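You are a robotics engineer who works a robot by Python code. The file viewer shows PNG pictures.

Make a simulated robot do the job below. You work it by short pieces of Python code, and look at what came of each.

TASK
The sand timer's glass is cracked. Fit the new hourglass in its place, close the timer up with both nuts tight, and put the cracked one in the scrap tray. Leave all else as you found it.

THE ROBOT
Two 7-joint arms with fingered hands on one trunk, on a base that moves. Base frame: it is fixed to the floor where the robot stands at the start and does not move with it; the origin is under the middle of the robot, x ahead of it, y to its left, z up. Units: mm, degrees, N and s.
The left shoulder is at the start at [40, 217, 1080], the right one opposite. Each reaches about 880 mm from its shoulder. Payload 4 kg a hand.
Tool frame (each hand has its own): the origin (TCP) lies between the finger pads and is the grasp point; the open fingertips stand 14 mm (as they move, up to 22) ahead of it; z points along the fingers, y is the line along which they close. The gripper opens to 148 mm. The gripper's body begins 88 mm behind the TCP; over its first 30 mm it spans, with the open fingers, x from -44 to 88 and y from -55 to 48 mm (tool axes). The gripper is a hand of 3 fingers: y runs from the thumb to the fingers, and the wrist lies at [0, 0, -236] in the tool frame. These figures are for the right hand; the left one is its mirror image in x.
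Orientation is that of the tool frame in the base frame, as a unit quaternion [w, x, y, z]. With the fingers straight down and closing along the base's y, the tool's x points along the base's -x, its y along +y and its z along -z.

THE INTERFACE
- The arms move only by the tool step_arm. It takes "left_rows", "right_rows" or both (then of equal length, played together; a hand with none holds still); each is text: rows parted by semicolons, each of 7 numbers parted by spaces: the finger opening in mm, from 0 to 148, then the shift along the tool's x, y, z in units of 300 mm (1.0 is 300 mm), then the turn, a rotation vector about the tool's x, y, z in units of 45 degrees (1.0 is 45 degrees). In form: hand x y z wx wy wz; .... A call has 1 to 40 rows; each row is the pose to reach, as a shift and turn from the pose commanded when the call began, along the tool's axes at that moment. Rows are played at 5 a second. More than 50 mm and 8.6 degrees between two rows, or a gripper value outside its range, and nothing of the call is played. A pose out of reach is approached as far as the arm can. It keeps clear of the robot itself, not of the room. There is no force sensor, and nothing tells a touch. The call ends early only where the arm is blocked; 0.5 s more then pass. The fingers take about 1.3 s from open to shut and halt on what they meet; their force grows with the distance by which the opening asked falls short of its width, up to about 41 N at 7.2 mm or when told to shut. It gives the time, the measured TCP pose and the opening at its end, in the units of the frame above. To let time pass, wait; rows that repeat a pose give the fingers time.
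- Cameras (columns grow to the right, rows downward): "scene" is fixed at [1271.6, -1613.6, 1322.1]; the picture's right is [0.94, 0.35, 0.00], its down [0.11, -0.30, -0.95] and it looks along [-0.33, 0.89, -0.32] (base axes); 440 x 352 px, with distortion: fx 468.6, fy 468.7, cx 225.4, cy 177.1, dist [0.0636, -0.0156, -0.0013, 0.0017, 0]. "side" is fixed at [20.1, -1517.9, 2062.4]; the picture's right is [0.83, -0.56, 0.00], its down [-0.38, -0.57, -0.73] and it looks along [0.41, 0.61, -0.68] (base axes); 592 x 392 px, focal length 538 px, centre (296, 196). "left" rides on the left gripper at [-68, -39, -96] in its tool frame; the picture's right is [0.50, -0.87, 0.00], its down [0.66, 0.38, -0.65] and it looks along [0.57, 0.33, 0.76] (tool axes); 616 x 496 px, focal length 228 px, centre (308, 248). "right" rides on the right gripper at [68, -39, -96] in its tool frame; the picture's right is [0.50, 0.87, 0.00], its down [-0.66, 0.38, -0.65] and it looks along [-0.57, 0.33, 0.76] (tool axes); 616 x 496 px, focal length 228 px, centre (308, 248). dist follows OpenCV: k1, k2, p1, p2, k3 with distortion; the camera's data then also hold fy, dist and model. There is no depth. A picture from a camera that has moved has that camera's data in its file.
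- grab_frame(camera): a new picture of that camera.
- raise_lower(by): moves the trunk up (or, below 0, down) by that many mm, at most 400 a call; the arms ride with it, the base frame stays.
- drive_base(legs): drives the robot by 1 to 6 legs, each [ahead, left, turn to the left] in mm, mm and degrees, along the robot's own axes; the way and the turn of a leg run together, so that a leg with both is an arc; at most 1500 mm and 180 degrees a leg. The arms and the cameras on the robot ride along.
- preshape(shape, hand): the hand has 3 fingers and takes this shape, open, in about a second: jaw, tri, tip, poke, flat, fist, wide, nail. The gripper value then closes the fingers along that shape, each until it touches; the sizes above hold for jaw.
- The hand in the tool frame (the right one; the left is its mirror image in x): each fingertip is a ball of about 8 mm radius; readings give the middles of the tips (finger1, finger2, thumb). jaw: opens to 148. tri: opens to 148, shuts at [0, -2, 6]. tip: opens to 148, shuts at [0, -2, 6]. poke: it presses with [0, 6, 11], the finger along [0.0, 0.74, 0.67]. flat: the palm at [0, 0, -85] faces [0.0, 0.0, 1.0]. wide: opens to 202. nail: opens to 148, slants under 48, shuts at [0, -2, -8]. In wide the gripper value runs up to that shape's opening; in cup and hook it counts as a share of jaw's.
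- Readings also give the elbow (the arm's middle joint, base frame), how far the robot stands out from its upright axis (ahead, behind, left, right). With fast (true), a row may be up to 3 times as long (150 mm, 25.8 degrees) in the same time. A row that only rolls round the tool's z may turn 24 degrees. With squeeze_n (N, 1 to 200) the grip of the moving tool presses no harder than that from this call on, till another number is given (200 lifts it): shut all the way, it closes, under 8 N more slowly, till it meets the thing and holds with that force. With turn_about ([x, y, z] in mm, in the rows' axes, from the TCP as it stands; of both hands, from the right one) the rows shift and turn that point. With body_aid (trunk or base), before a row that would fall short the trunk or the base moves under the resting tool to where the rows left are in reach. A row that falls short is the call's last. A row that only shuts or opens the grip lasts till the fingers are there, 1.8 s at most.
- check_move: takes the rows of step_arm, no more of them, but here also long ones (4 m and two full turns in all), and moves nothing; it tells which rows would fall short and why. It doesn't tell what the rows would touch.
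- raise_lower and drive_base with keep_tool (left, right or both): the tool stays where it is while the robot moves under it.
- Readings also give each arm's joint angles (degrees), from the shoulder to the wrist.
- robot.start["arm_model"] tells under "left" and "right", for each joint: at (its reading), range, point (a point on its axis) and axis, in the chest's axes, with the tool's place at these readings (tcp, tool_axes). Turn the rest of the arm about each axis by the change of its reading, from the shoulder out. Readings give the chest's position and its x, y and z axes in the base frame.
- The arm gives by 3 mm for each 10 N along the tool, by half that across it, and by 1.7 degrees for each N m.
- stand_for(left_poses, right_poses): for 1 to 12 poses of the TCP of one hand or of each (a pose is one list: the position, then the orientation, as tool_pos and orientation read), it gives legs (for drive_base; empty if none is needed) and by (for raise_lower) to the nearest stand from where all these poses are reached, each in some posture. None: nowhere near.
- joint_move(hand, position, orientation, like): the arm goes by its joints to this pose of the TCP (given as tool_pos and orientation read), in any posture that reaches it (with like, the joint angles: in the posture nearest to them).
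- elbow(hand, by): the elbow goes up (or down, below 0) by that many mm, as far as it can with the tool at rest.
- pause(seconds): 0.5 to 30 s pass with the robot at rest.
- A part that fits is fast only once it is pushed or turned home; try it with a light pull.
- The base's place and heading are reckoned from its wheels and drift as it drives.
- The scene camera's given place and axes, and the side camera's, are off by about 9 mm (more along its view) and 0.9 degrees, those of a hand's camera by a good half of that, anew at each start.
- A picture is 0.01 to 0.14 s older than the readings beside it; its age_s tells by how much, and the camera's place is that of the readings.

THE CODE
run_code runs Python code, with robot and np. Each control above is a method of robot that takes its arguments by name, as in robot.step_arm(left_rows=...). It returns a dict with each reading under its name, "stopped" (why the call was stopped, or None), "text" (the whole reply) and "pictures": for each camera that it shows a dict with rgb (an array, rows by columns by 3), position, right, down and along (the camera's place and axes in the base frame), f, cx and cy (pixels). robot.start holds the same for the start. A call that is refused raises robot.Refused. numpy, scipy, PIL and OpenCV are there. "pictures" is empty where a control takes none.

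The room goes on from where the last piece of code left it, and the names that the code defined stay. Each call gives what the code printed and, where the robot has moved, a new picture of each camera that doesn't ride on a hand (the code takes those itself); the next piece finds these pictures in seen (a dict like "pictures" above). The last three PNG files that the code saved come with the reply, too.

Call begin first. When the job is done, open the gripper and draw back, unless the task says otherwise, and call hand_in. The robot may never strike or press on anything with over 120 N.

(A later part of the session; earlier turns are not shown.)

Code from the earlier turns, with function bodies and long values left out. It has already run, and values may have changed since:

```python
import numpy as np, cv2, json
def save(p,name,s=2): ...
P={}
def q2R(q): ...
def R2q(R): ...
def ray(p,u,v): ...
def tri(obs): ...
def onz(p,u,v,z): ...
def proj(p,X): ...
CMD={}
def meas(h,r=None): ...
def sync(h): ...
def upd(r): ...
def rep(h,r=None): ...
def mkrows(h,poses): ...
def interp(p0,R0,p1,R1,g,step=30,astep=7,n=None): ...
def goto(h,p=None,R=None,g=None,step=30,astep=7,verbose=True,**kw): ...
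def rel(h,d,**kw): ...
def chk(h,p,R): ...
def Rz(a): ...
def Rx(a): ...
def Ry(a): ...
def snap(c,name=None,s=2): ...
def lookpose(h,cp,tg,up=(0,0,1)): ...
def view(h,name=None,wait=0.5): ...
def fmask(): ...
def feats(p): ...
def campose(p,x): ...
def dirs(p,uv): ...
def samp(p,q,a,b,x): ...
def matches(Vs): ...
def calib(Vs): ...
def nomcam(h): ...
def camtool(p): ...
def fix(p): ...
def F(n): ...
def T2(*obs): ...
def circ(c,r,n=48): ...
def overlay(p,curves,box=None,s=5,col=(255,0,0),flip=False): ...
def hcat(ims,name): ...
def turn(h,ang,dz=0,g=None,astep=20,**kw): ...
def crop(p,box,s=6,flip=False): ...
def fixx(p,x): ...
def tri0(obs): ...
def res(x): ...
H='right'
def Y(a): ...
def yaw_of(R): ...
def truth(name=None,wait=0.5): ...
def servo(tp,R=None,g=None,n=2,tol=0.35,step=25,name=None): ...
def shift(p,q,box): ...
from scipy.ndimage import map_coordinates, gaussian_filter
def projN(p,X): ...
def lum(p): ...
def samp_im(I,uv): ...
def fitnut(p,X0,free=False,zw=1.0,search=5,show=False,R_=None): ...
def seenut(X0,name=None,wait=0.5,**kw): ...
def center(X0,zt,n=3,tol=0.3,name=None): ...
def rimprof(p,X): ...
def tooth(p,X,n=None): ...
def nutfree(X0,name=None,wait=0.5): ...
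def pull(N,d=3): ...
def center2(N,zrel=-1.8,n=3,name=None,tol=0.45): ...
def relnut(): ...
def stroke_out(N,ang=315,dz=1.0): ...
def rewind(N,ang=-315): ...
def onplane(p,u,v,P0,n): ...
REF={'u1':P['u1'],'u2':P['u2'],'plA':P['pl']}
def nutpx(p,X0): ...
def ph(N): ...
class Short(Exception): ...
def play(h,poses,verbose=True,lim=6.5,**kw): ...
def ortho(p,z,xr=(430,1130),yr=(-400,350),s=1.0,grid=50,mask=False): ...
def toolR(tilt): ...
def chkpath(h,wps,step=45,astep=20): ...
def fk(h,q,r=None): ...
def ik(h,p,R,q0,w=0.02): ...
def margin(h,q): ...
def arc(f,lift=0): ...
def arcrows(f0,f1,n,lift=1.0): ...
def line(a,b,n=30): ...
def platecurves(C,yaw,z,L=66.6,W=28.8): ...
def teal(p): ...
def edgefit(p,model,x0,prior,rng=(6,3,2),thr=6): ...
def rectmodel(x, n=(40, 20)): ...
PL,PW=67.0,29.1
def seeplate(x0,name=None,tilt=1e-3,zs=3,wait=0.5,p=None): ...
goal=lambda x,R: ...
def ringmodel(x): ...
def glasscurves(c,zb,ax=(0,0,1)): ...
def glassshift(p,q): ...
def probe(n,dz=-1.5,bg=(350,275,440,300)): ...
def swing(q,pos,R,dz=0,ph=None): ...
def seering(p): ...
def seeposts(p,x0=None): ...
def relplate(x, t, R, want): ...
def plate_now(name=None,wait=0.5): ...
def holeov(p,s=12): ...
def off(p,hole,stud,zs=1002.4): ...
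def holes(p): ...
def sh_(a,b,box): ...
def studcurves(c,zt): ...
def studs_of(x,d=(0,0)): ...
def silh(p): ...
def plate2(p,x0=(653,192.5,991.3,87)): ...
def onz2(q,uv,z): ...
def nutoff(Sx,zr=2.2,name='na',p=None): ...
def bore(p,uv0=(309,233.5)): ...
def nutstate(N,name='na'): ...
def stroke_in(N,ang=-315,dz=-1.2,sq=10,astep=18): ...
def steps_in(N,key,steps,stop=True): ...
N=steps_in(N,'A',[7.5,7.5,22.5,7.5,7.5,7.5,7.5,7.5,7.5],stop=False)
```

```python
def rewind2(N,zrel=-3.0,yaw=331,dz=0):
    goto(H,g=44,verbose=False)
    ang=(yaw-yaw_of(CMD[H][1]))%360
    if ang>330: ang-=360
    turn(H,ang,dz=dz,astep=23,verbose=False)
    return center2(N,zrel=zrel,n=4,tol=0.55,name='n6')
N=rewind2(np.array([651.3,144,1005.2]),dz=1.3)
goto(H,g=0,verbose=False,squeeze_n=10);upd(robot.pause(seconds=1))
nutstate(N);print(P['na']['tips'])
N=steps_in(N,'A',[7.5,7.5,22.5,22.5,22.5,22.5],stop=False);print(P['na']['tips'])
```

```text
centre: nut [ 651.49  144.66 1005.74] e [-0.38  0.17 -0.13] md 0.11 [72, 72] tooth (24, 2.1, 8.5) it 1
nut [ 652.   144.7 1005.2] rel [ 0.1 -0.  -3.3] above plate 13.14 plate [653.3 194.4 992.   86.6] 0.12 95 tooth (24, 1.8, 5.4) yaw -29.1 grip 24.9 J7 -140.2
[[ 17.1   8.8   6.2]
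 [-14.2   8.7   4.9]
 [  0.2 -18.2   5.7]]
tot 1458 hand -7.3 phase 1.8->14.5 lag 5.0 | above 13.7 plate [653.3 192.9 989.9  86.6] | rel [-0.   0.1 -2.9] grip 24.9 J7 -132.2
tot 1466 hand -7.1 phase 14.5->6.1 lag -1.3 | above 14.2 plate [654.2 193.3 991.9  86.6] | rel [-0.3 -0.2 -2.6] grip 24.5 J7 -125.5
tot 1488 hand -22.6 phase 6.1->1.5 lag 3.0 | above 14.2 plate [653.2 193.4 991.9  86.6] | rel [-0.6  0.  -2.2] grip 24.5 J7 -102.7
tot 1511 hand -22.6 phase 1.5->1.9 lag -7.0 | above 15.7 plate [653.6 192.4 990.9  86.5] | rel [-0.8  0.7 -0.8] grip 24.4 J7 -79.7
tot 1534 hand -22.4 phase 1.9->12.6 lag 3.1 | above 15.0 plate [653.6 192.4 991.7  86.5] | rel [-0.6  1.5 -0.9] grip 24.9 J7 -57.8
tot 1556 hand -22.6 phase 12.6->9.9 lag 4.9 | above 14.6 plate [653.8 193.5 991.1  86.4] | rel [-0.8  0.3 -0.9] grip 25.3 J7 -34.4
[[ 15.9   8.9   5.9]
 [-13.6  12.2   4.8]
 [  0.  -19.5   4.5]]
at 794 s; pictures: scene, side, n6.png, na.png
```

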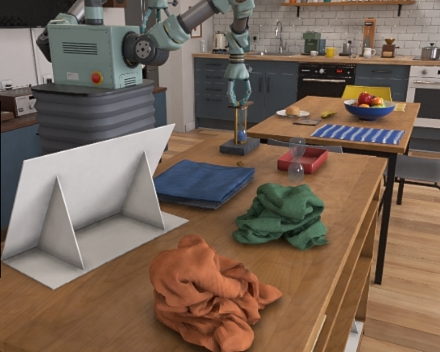

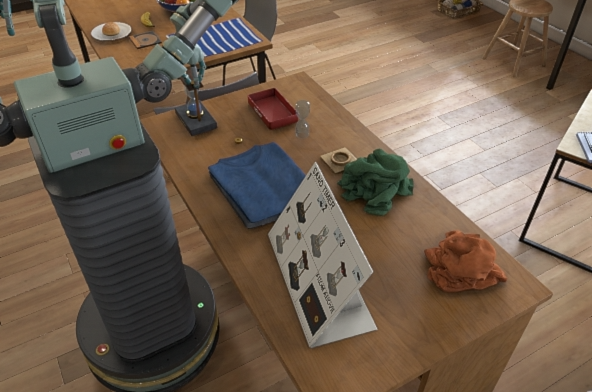

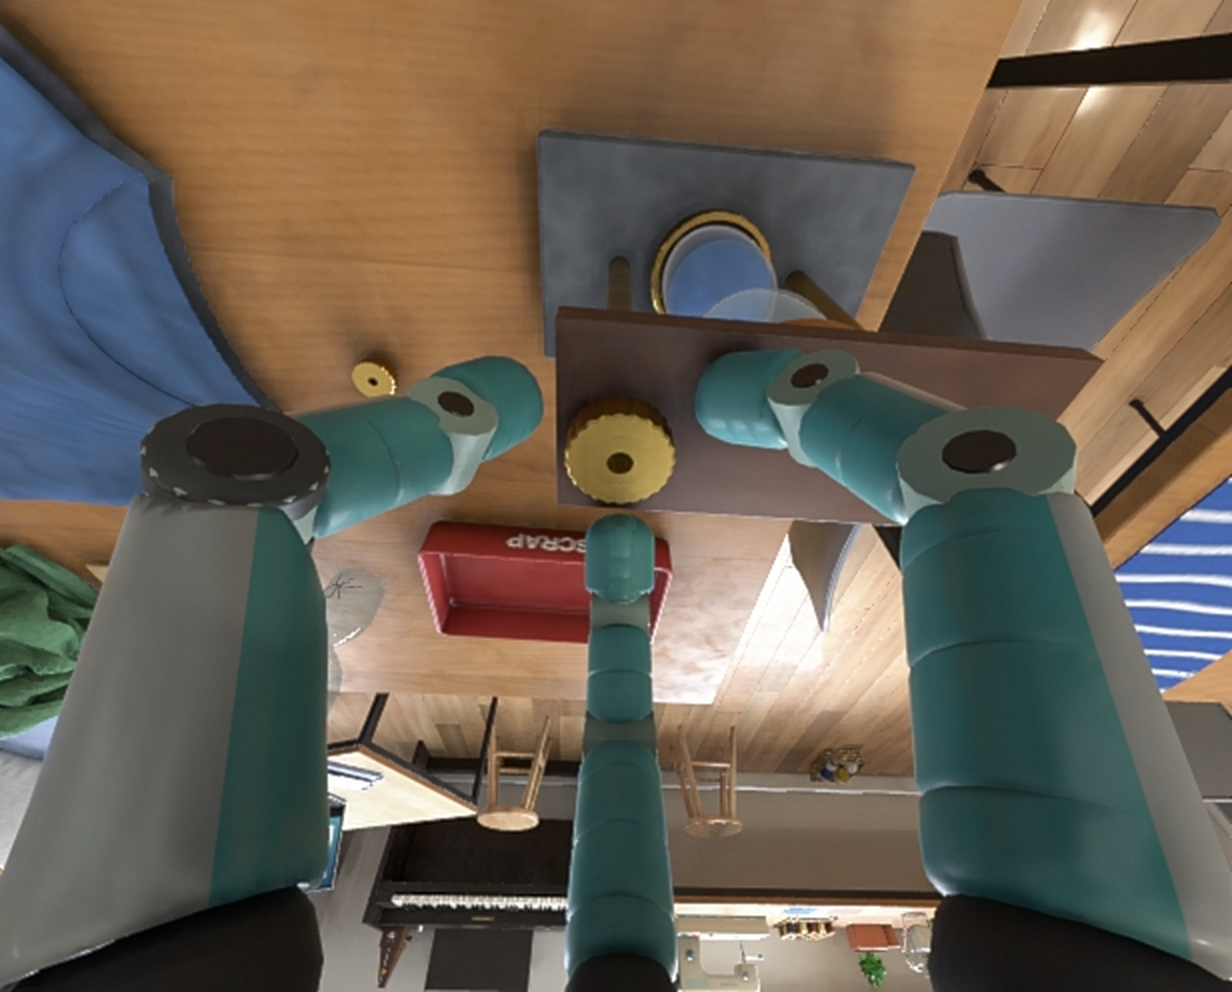

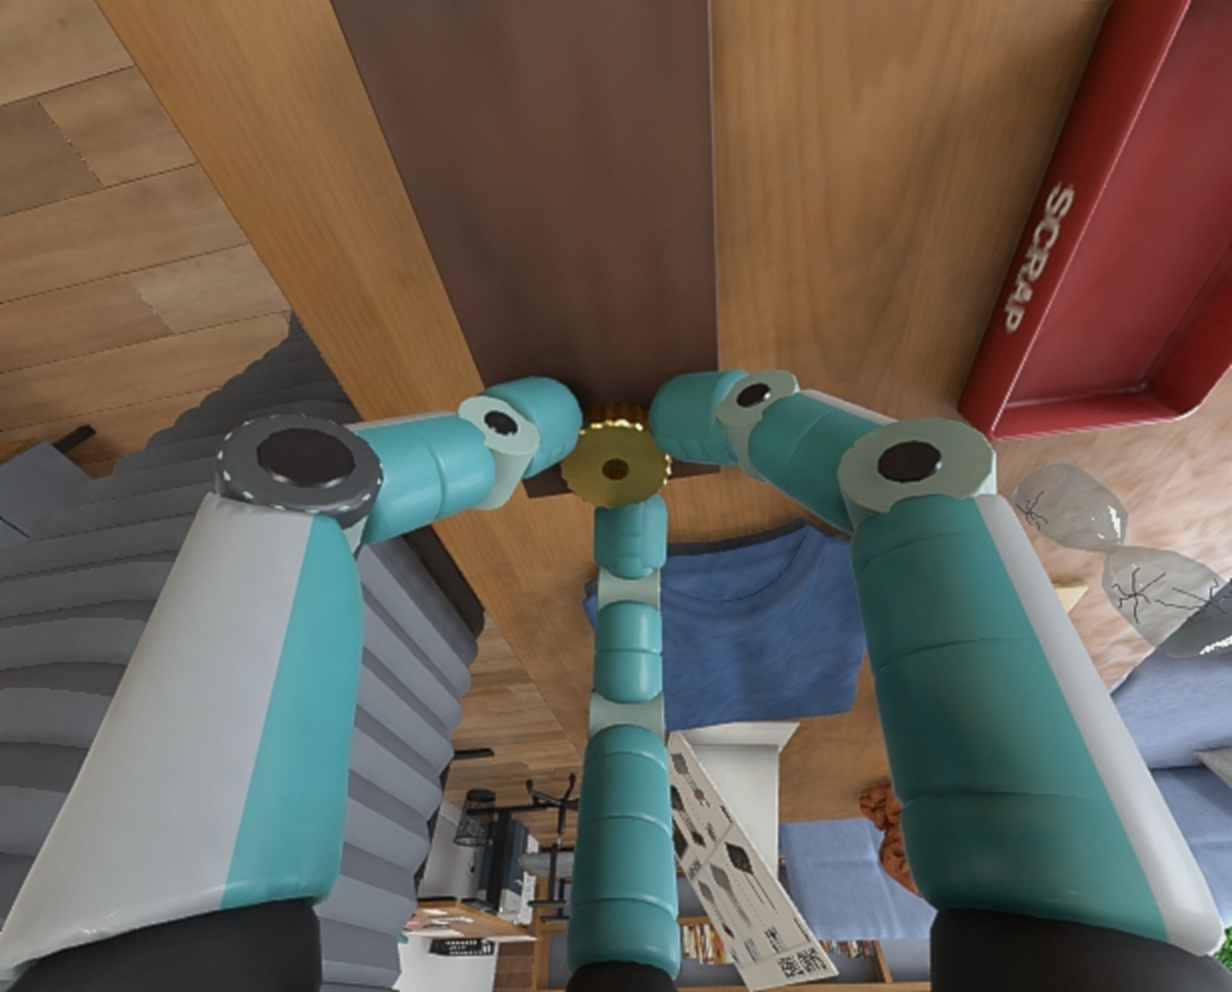

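```python
def basefit(p,x0=(653.5,192,830,87)):
    def m(x):
        R=Rz(x[3]);Pm=[];D=[]
        for s in (1,-1):
            for t in np.linspace(-.9,.9,40): Pm.append([x[4]*t,s*x[5],0]);D.append([1,0,0])
            for t in np.linspace(-.9,.9,25): Pm.append([s*x[4],x[5]*t,0]);D.append([0,1,0])
        return np.array(Pm)@R.T+x[:3],np.array(D,float)@R.T
    x,md,k=edgefit(p,m,[*x0,88,54],[9,9,1e-3,5,3,3],rng=(5,3,2));return x.round(1),md,k
N=rewind2(np.array([651.3,144,1005.2]),zrel=-2.6)
nutstate(N);pA0=P['na']
def snug(N,key,sq,steps):
    goto(H,g=0,verbose=False,squeeze_n=sq);upd(robot.pause(seconds=0.8))
    X=steps_in(N,key,steps,stop=False);print(P['na']['tips'].ravel())
    X=rewind2(N,zrel=-2.6);return nutstate(X)
N=snug(N,'A',20,[7.5,7.5,7.5,7.5])
hcat([crop(pA0,(250,50,480,270),4),crop(P['na'],(250,50,480,270),4)],'o.png')
```

```text
centre: nut [ 651.71  143.57 1005.05] e [-0.14 -0.32  0.56] md 0.09 [72, 72] tooth (24, 10.7, 8.4) it 0
nut [ 651.7  143.5 1005.1] rel [-0.1 -0.3 -2. ] above plate 13.82 plate [653.8 193.1 991.2  86.4] 0.13 117 tooth (24, 10.7, 8.3) yaw -29.1 grip 46.2 J7 -139.5
tot 1564 hand -7.1 phase 10.3->9.9 lag 6.7 | above 13.8 plate [652.4 193.2 991.6  86.3] | rel [-0.  -0.3 -1.4] grip 25.7 J7 -132.1
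tot 1571 hand -7.3 phase 9.9->8.3 lag 5.7 | above 13.2 plate [653.8 193.1 992.1  86.2] | rel [ 0.3 -0.4 -2. ] grip 25.7 J7 -124.8
tot 1578 hand -8.2 phase 8.3->14.3 lag -0.8 | above 14.0 plate [652.9 194.1 991.7  86.7] | rel [-3.3  8.9 -0.2] grip 18.8 J7 -117.1
tot 1586 hand -7.2 phase 14.3->14.9 lag -7.2 | above 17.2 plate [651.3 189.9 993.5  85.3] | rel [-3.4 10.6  0.7] grip 9.8 J7 -110.3
[ -8.7   5.5  -4.8  -6.1  -8.    0.2   0.  -12.7   4.7]
big error [-5.47994149  0.0700884   0.38636787]
Traceback (most recent call last):
  File "code131", line 15, in <module>
    N=snug(N,'A',20,[7.5,7.5,7.5,7.5])
  File "code131", line 14, in snug
    X=rewind2(N,zrel=-2.6);return nutstate(X)
  File "code130", line 6, in rewind2
    return center2(N,zrel=zrel,n=4,tol=0.55,name='n6')
  File "code34", line 16, in center2
    if np.abs(e).max()>5: print('big error',e);raise Exception('big error')
                                               ^^^^^^^^^^^^^^^^^^^^^^^^^^^^
Exception: big error
at 809 s; pictures: scene, side, na.png, n6.png
```

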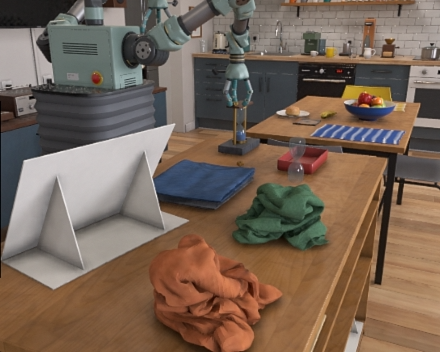

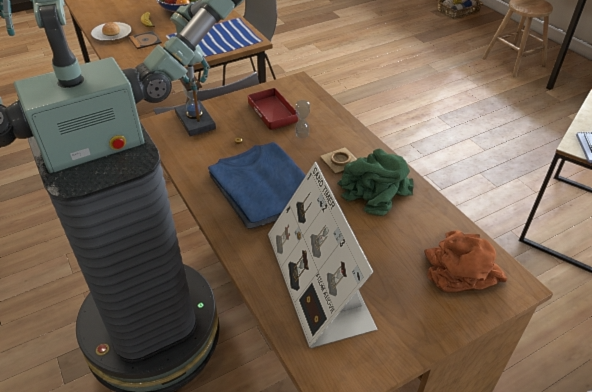

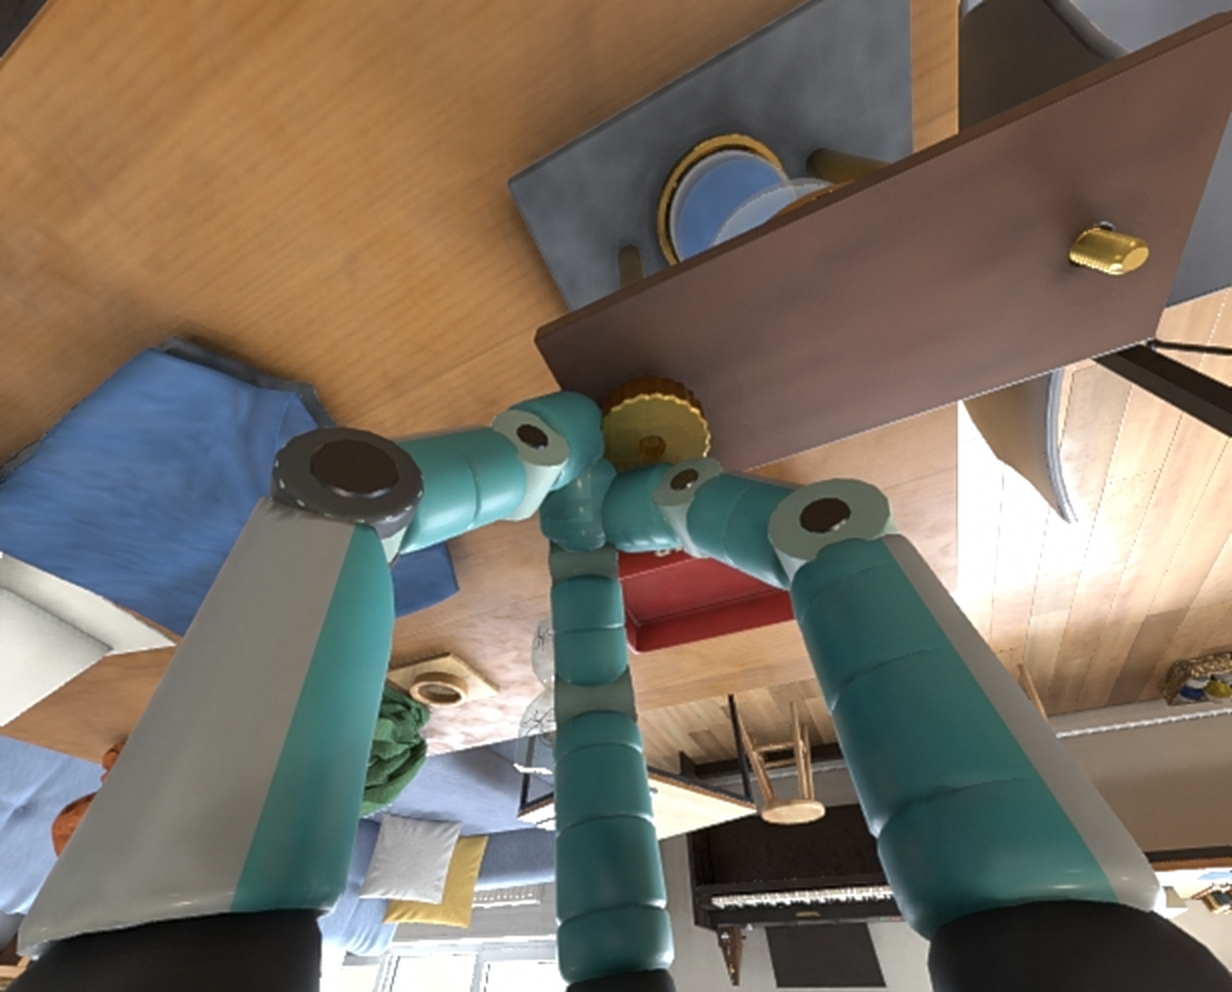

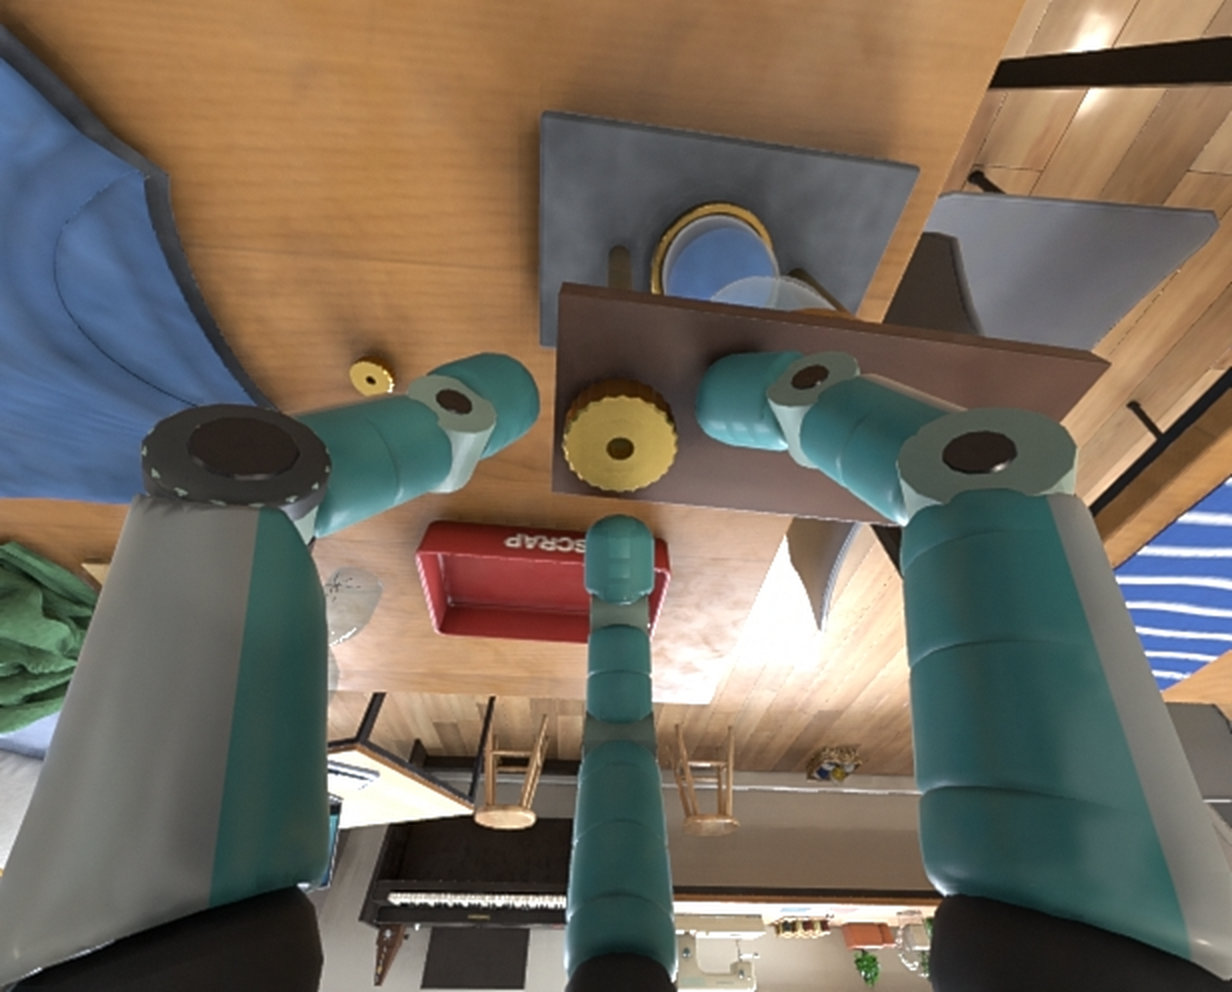

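```python
N=np.array([646.3,143.7,1005.2])
p=P['n6'];x=plate2(p,(650.5,192.5,991.3,84))[0];print(x)
p_,X,t,md,n=nutfree(N);print(X,tooth(p_,X,24),md,n)
rel(H,[0,0,40],step=10,verbose=False)
turn(H,-244,astep=20,verbose=False)
goto(H,[636,193,1046],Y(87),step=15)
p=view(H,'pb');x,md,k=plate2(p,x);print(x,md,k)
overlay(fix(p),platecurves(x[:2],x[3],x[2],PL,PW),(200,0,420,280),4).save('o.png')
```

```text
[649.7879522  194.18794249 990.84618108  84.44696239]
[ 646.04071667  144.80667871 1004.60143152] (24, 14.7, 9.2) 0.09 [72, 72]
right t 815.8 pos [ 636.5  194.  1045.6] q [0.0, -0.688, 0.726, -0.002] grip 44.8  err [ 0.5  1.  -0.4] rot 0.2 J [-14.7, 134.4, -6.2, 121.5, -74.7, 59.4, 98.3] stopped: None
[649.76221921 193.3178168  991.26140082  84.38122475] 0.08 124
at 816 s; pictures: scene, side, pb.png, o.png
```

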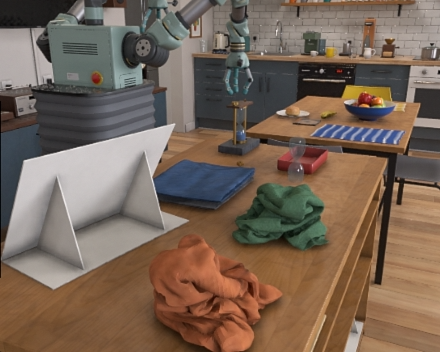

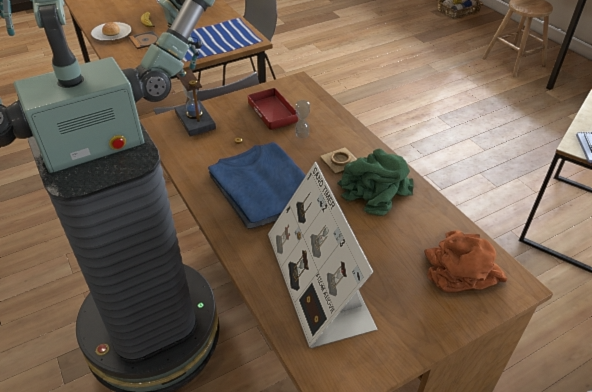

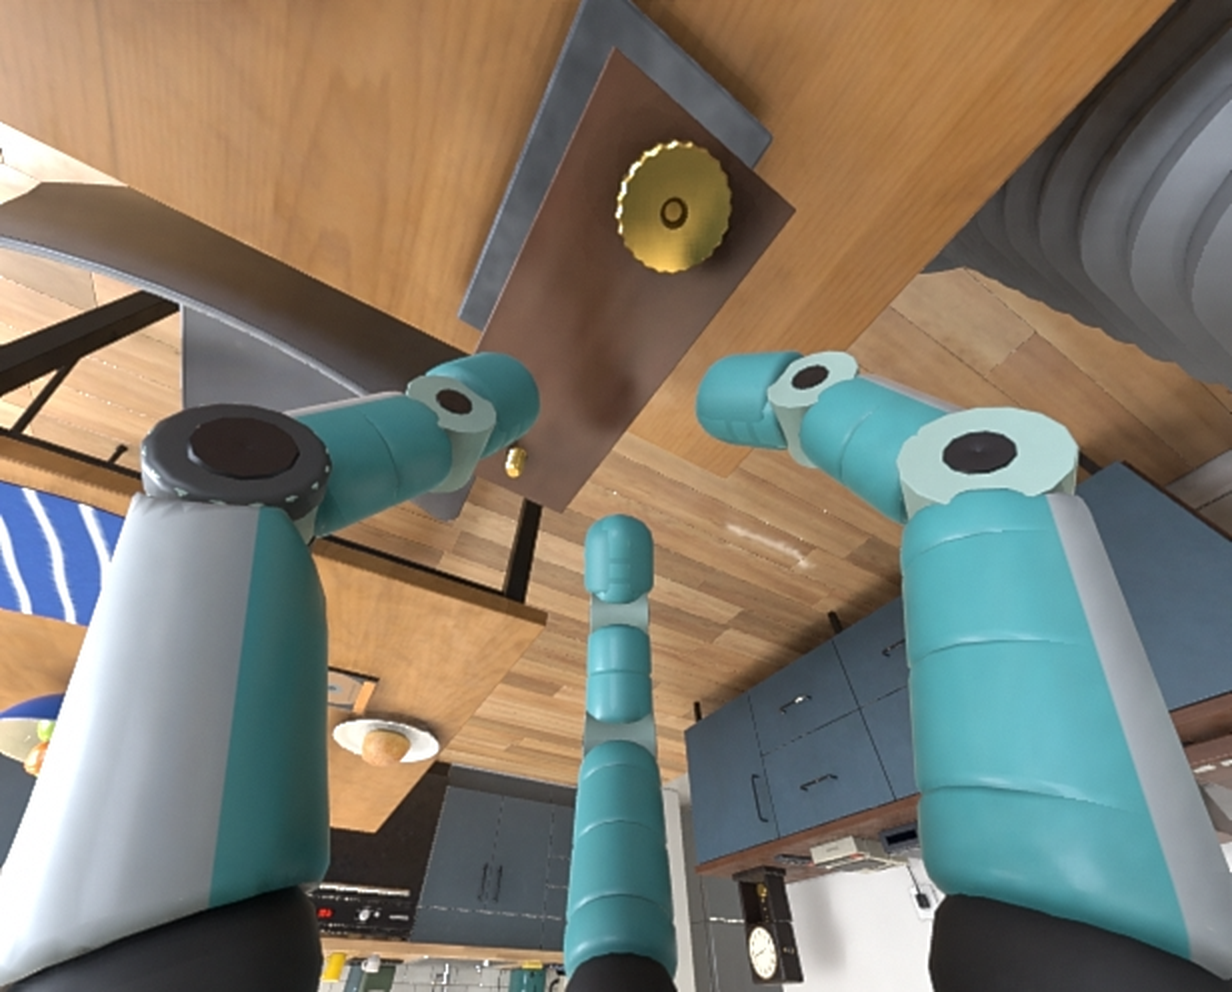

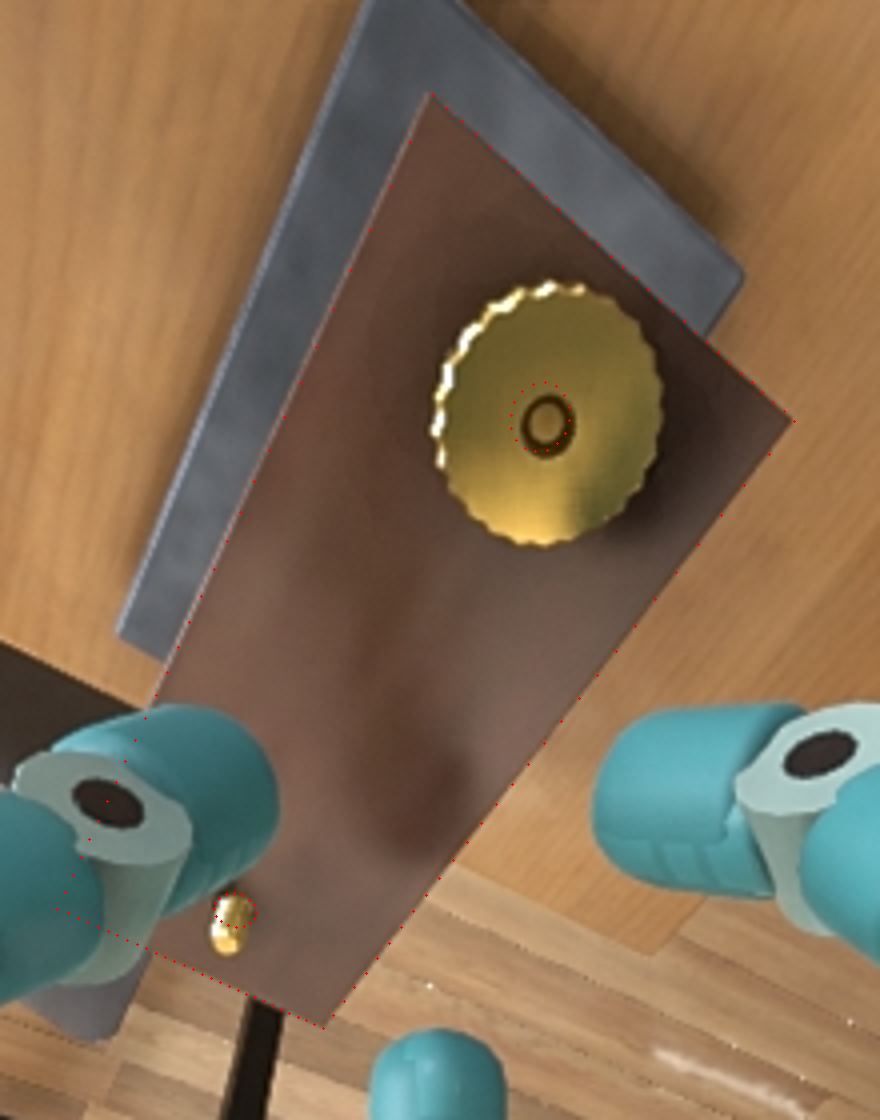

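```python
X0T=tuple(x)
def plate2(p,x0=None):
    x,md,k=edgefit(p,silh(p),X0T if x0 is None else x0,[9,9,3,2],rng=(4,2,1.5));return x,md,k
REF['A_on']=p
b=onz2(fix(p),(257,234.6),x[2]+11.2);print(b,Rz(-x[3])@(b-x[:3]))
Xn=fitnut(p,[646,144.5,1005])[0];Xn=fitnut(p,Xn,free=True,search=0)[0];print(Xn,Rz(-x[3])@(Xn-x[:3]),tooth(p,Xn,24))
overlay(fix(p),studcurves(b,b[2]),(242,216,272,246),16).save('o.png')
chkpath(H,[([728.5,-21,1046],Y(87)),([728.5,-21,865],Y(87)),([728.5,-21,814],Y(87))])
```

```text
[ 654.76593632  239.75561058 1002.46140082] [46.70458638 -0.4329972  11.2       ]
[ 645.9425746   143.8780142  1005.16837391] [-49.57624028  -1.03931002  13.90697309] (24, 14.7, 9.2)
13 every row is in reach
right fingertips at the last pose, as now bent (base frame): [[715.0, -45.0, 809.0], [717.0, 7.0, 809.0], [762.0, -22.0, 809.0]]
at 816 s; pictures: scene, side, o.png
```

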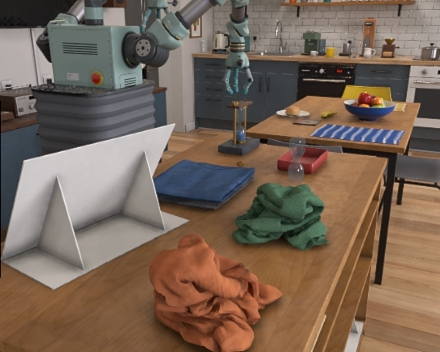

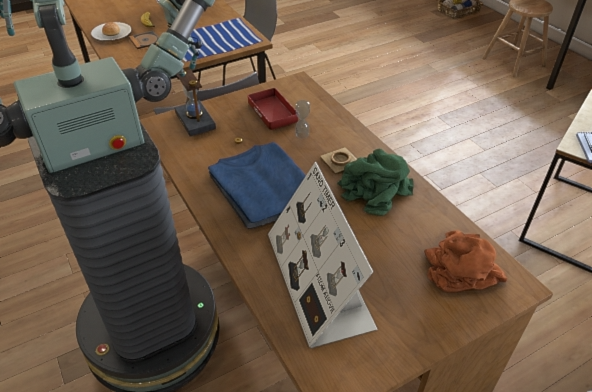

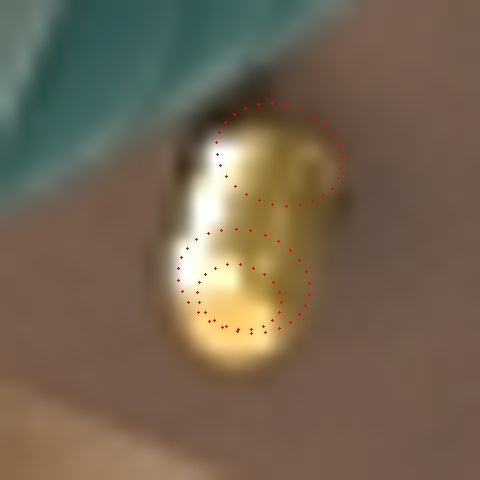

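```python
b=onz2(fix(p),(256.5,236.3),x[2]+11.2);print(b,Rz(-x[3])@(b-x[:3]))
goto(H,[728.5,-21,1046],Y(87),46,verbose=False)
goto(H,[728.5,-21,865],Y(87),46)
p,X,t,md,n=nutfree(np.array([728.5,-21,811.]),'na');print(X,t,md,n)
assert np.abs(X-[728.5,-21,811]).max()<5
rel(H,X-t+[0,0,16],step=10)
p,X,t,md,n=nutfree(X,'na');print(X,t,X-t,md,n)
```

```text
[ 654.57906114  241.43639578 1002.46140082] [48.35899927 -0.08245585 11.2       ]
right t 820.6 pos [730.2 -19.  865.5] q [0.001, -0.688, 0.726, 0.0] grip 45.8  err [1.7 2.  0.5] rot 0.1 J [26.0, 115.9, -80.1, 130.3, -117.8, 42.3, 105.2] stopped: None
[729.51734323 -20.76334798 811.49689247] [729.63734249 -21.22010344 864.64053572] 0.14 [53, 72]
right t 822.5 pos [731.5 -18.3 829.1] q [0.002, -0.688, 0.726, 0.0] grip 45.8  err [3.1 2.2 1.2] rot 0.2 J [26.4, 110.4, -84.0, 127.3, -124.5, 40.9, 110.7] stopped: None
[730.13045954 -21.37665758 812.85228856] [730.63149963 -20.79699674 829.18661115] [ -0.50104009  -0.57966084 -16.33432259] 0.13 [55, 72]
at 823 s; pictures: scene, side, na.png
```

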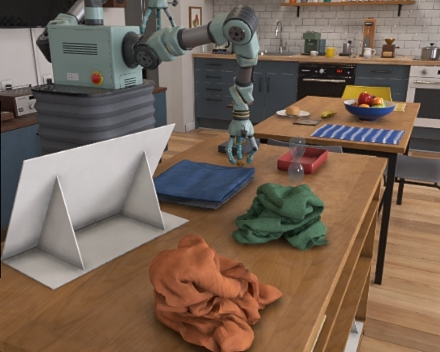

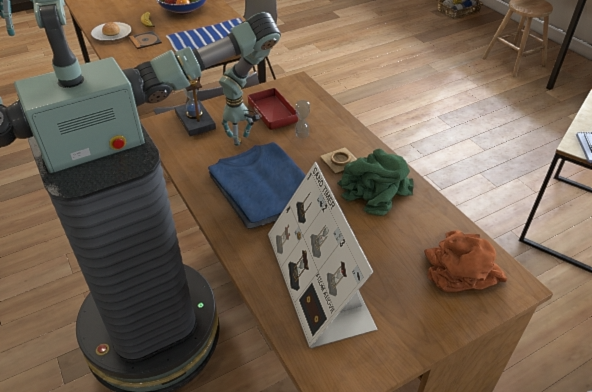

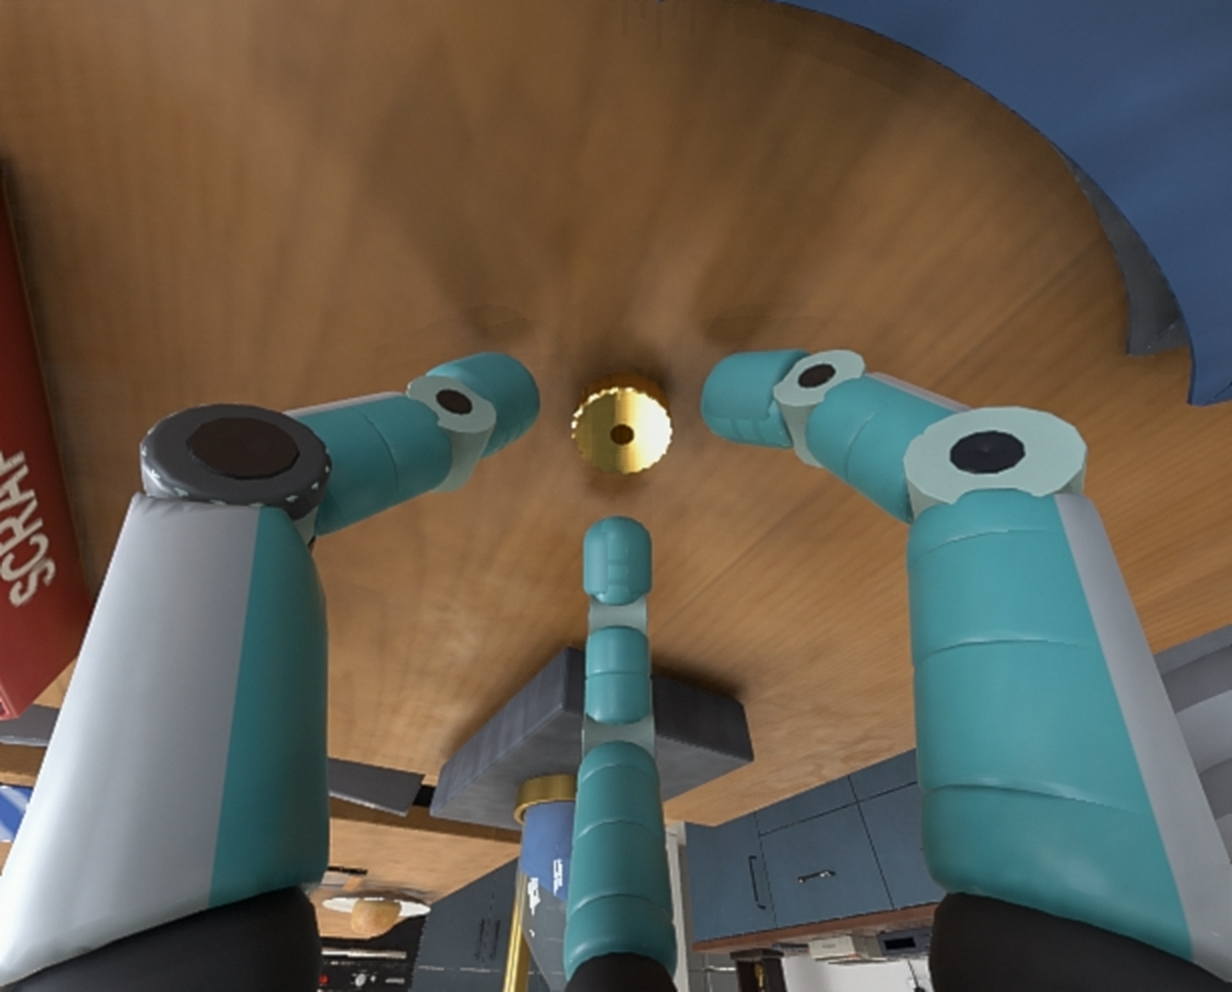

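```python
rel(H,(X-t)*[0.7,0.7,1]+[0,0,5],step=4)
p,X,t,md,n=nutfree(X,'na');print(X,t,X-t,md,n)
rel(H,(X-t)*[0.7,0.7,1]+[0,0,2.7],step=2)
p,X,t,md,n=nutfree(X,'na');print(X,t,X-t,md,n);print(p['tips'].ravel())
assert np.abs(X-t-[0,0,-2.7]).max()<1.5
goto(H,g=0,squeeze_n=10)
upd(robot.pause(seconds=1.5))
p,X,t,md,n=nutfree(X,'na');print(X,t,X-t,md,n);print(p['tips'].ravel())
ims=[crop(p,(260,180,360,280),7)]
rel(H,[0,0,16],step=4)
p,X,t,md,n=nutfree(X+[0,0,16],'na');print(X,t,X-t,md,n);print(p['tips'].ravel())
ims.append(crop(p,(260,180,360,280),7));hcat(ims,'o.png')
```

```text
right t 824.2 pos [731.  -21.1 818.5] q [0.002, -0.688, 0.726, -0.001] grip 45.8  err [ 3.  -0.2  2. ] rot 0.3 J [26.6, 108.8, -85.3, 126.3, -126.5, 40.3, 112.4] stopped: None
[729.69362001 -20.20367814 810.63134491] [729.94405392 -20.91674239 815.90421432] [-0.2504339   0.71306425 -5.27286941] 0.11 [66, 72]
right t 825.4 pos [730.3 -19.1 816. ] q [0.001, -0.688, 0.726, 0.0] grip 45.8  err [2.4 1.3 2.1] rot 0.1 J [26.6, 108.5, -85.4, 126.1, -126.8, 40.3, 112.7] stopped: None
[729.61355432 -20.17984197 811.83330663] [730.14501431 -20.386474   814.76233469] [-0.53145999  0.20663203 -2.92902806] 0.11 [67, 72]
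[ 27.1  16.7   6.1 -26.8  15.    5.7   0.  -31.1   5.6]
right t 827.4 pos [730.4 -19.1 815.7] q [0.001, -0.688, 0.726, 0.0] grip 21.4  err [2.5 1.3 1.8] rot 0.1 J [26.6, 108.4, -85.5, 126.0, -126.8, 40.3, 112.7] stopped: None
[727.68146892 -19.84622086 811.93714638] [730.13385671 -20.38713457 814.66593813] [-2.45238779  0.5409137  -2.72879175] 0.08 [53, 72]
[ 16.7   9.5   6.5 -17.1   8.5   4.8   0.2 -17.1   5.7]
right t 830.8 pos [730.6 -20.6 830.8] q [0.001, -0.688, 0.726, 0.0] grip 22.4  err [ 2.7 -0.2  0.9] rot 0.1 J [26.5, 110.7, -83.9, 127.5, -124.2, 41.0, 110.5] stopped: None
[728.15783167 -20.30055981 827.87133589] [729.93253256 -20.74569096 829.8145113 ] [-1.77470088  0.44513115 -1.94317541] 0.07 [51, 72]
[ 16.8  10.2   5.3 -17.    9.1   5.3   0.2 -17.1   5.7]
at 831 s; pictures: scene, side, na.png, o.png
```

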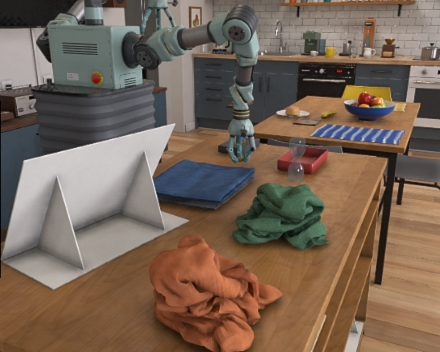

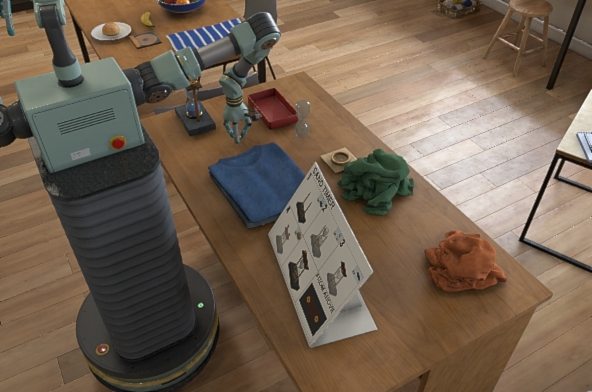

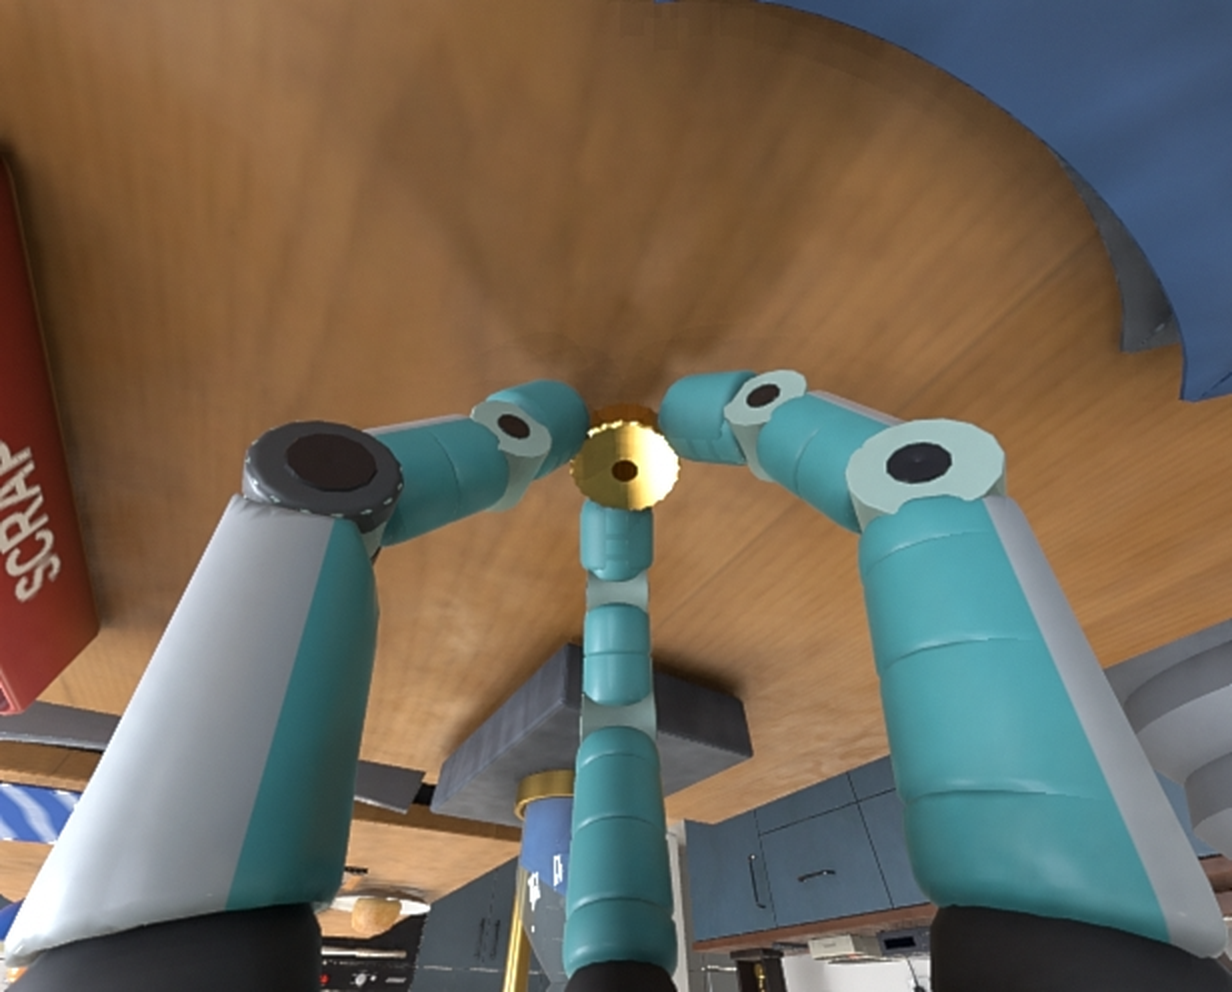

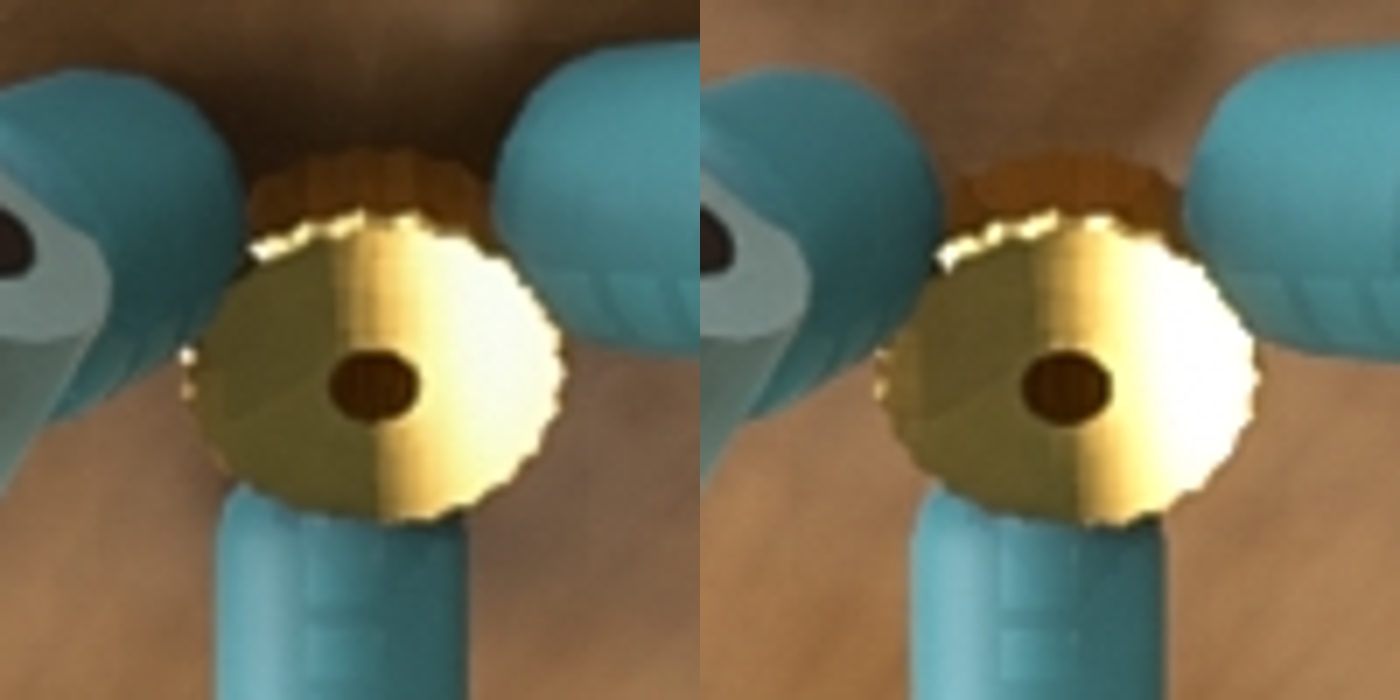

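```python
goto(H,[735,-10,1046],step=25,verbose=False)
goto(H,[655.8,240.6,1046],step=20)
SB=np.array([48.3,-0.2,11.2])
def bore(p,uv0=None):
    I=p['rgb'][...,1].astype(float)
    if uv0 is None:
        g=gaussian_filter(I,2)[226:243,302:320];j=np.unravel_index(g.argmin(),g.shape);uv0=(302+j[1],226+j[0])
    u0,v0=int(uv0[0]),int(uv0[1]);w=I[v0-10:v0+11,u0-11:u0+12]
    lo=np.percentile(w,6);m=np.clip((lo+35-w)/20,0,1)
    n,lab=cv2.connectedComponents((m>0.1).astype(np.uint8));k=lab[10,11]
    m=m*(lab==k);vv,uu=np.mgrid[v0-10:v0+11,u0-11:u0+12]
    return np.array([(uu*m).sum()/m.sum()+0.5,(vv*m).sum()/m.sum()+0.5]),m.sum()
p,e=nutoff(SB,zr=2.3)
x=plate2(p)[0];s=x[:3]+Rz(x[3])@SB
hcat([overlay(fix(p),studcurves(s,s[2]),(292,172,322,202),24),overlay(fix(p),platecurves(x[:2],x[3],x[2],PL,PW),(230,0,470,240),3)],'o.png')
```

```text
right t 837.2 pos [ 656.4  242.1 1046.4] q [0.002, -0.688, 0.726, -0.001] grip 23.1  err [0.6 1.5 0.4] rot 0.3 J [-22.8, 131.1, 3.0, 110.0, -76.6, 67.3, 92.3] stopped: None
plate [650.1 194.6 990.1  84.5] 0.06 76 bore px [312.1 235.8] 84 stud-nut [  0.86   1.3  -41.81] tcp [ 655.9  240.5 1045.4] [ 656.5  242.2 1046.3] grip 23.1
at 838 s; pictures: scene, side, na.png, o.png
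```

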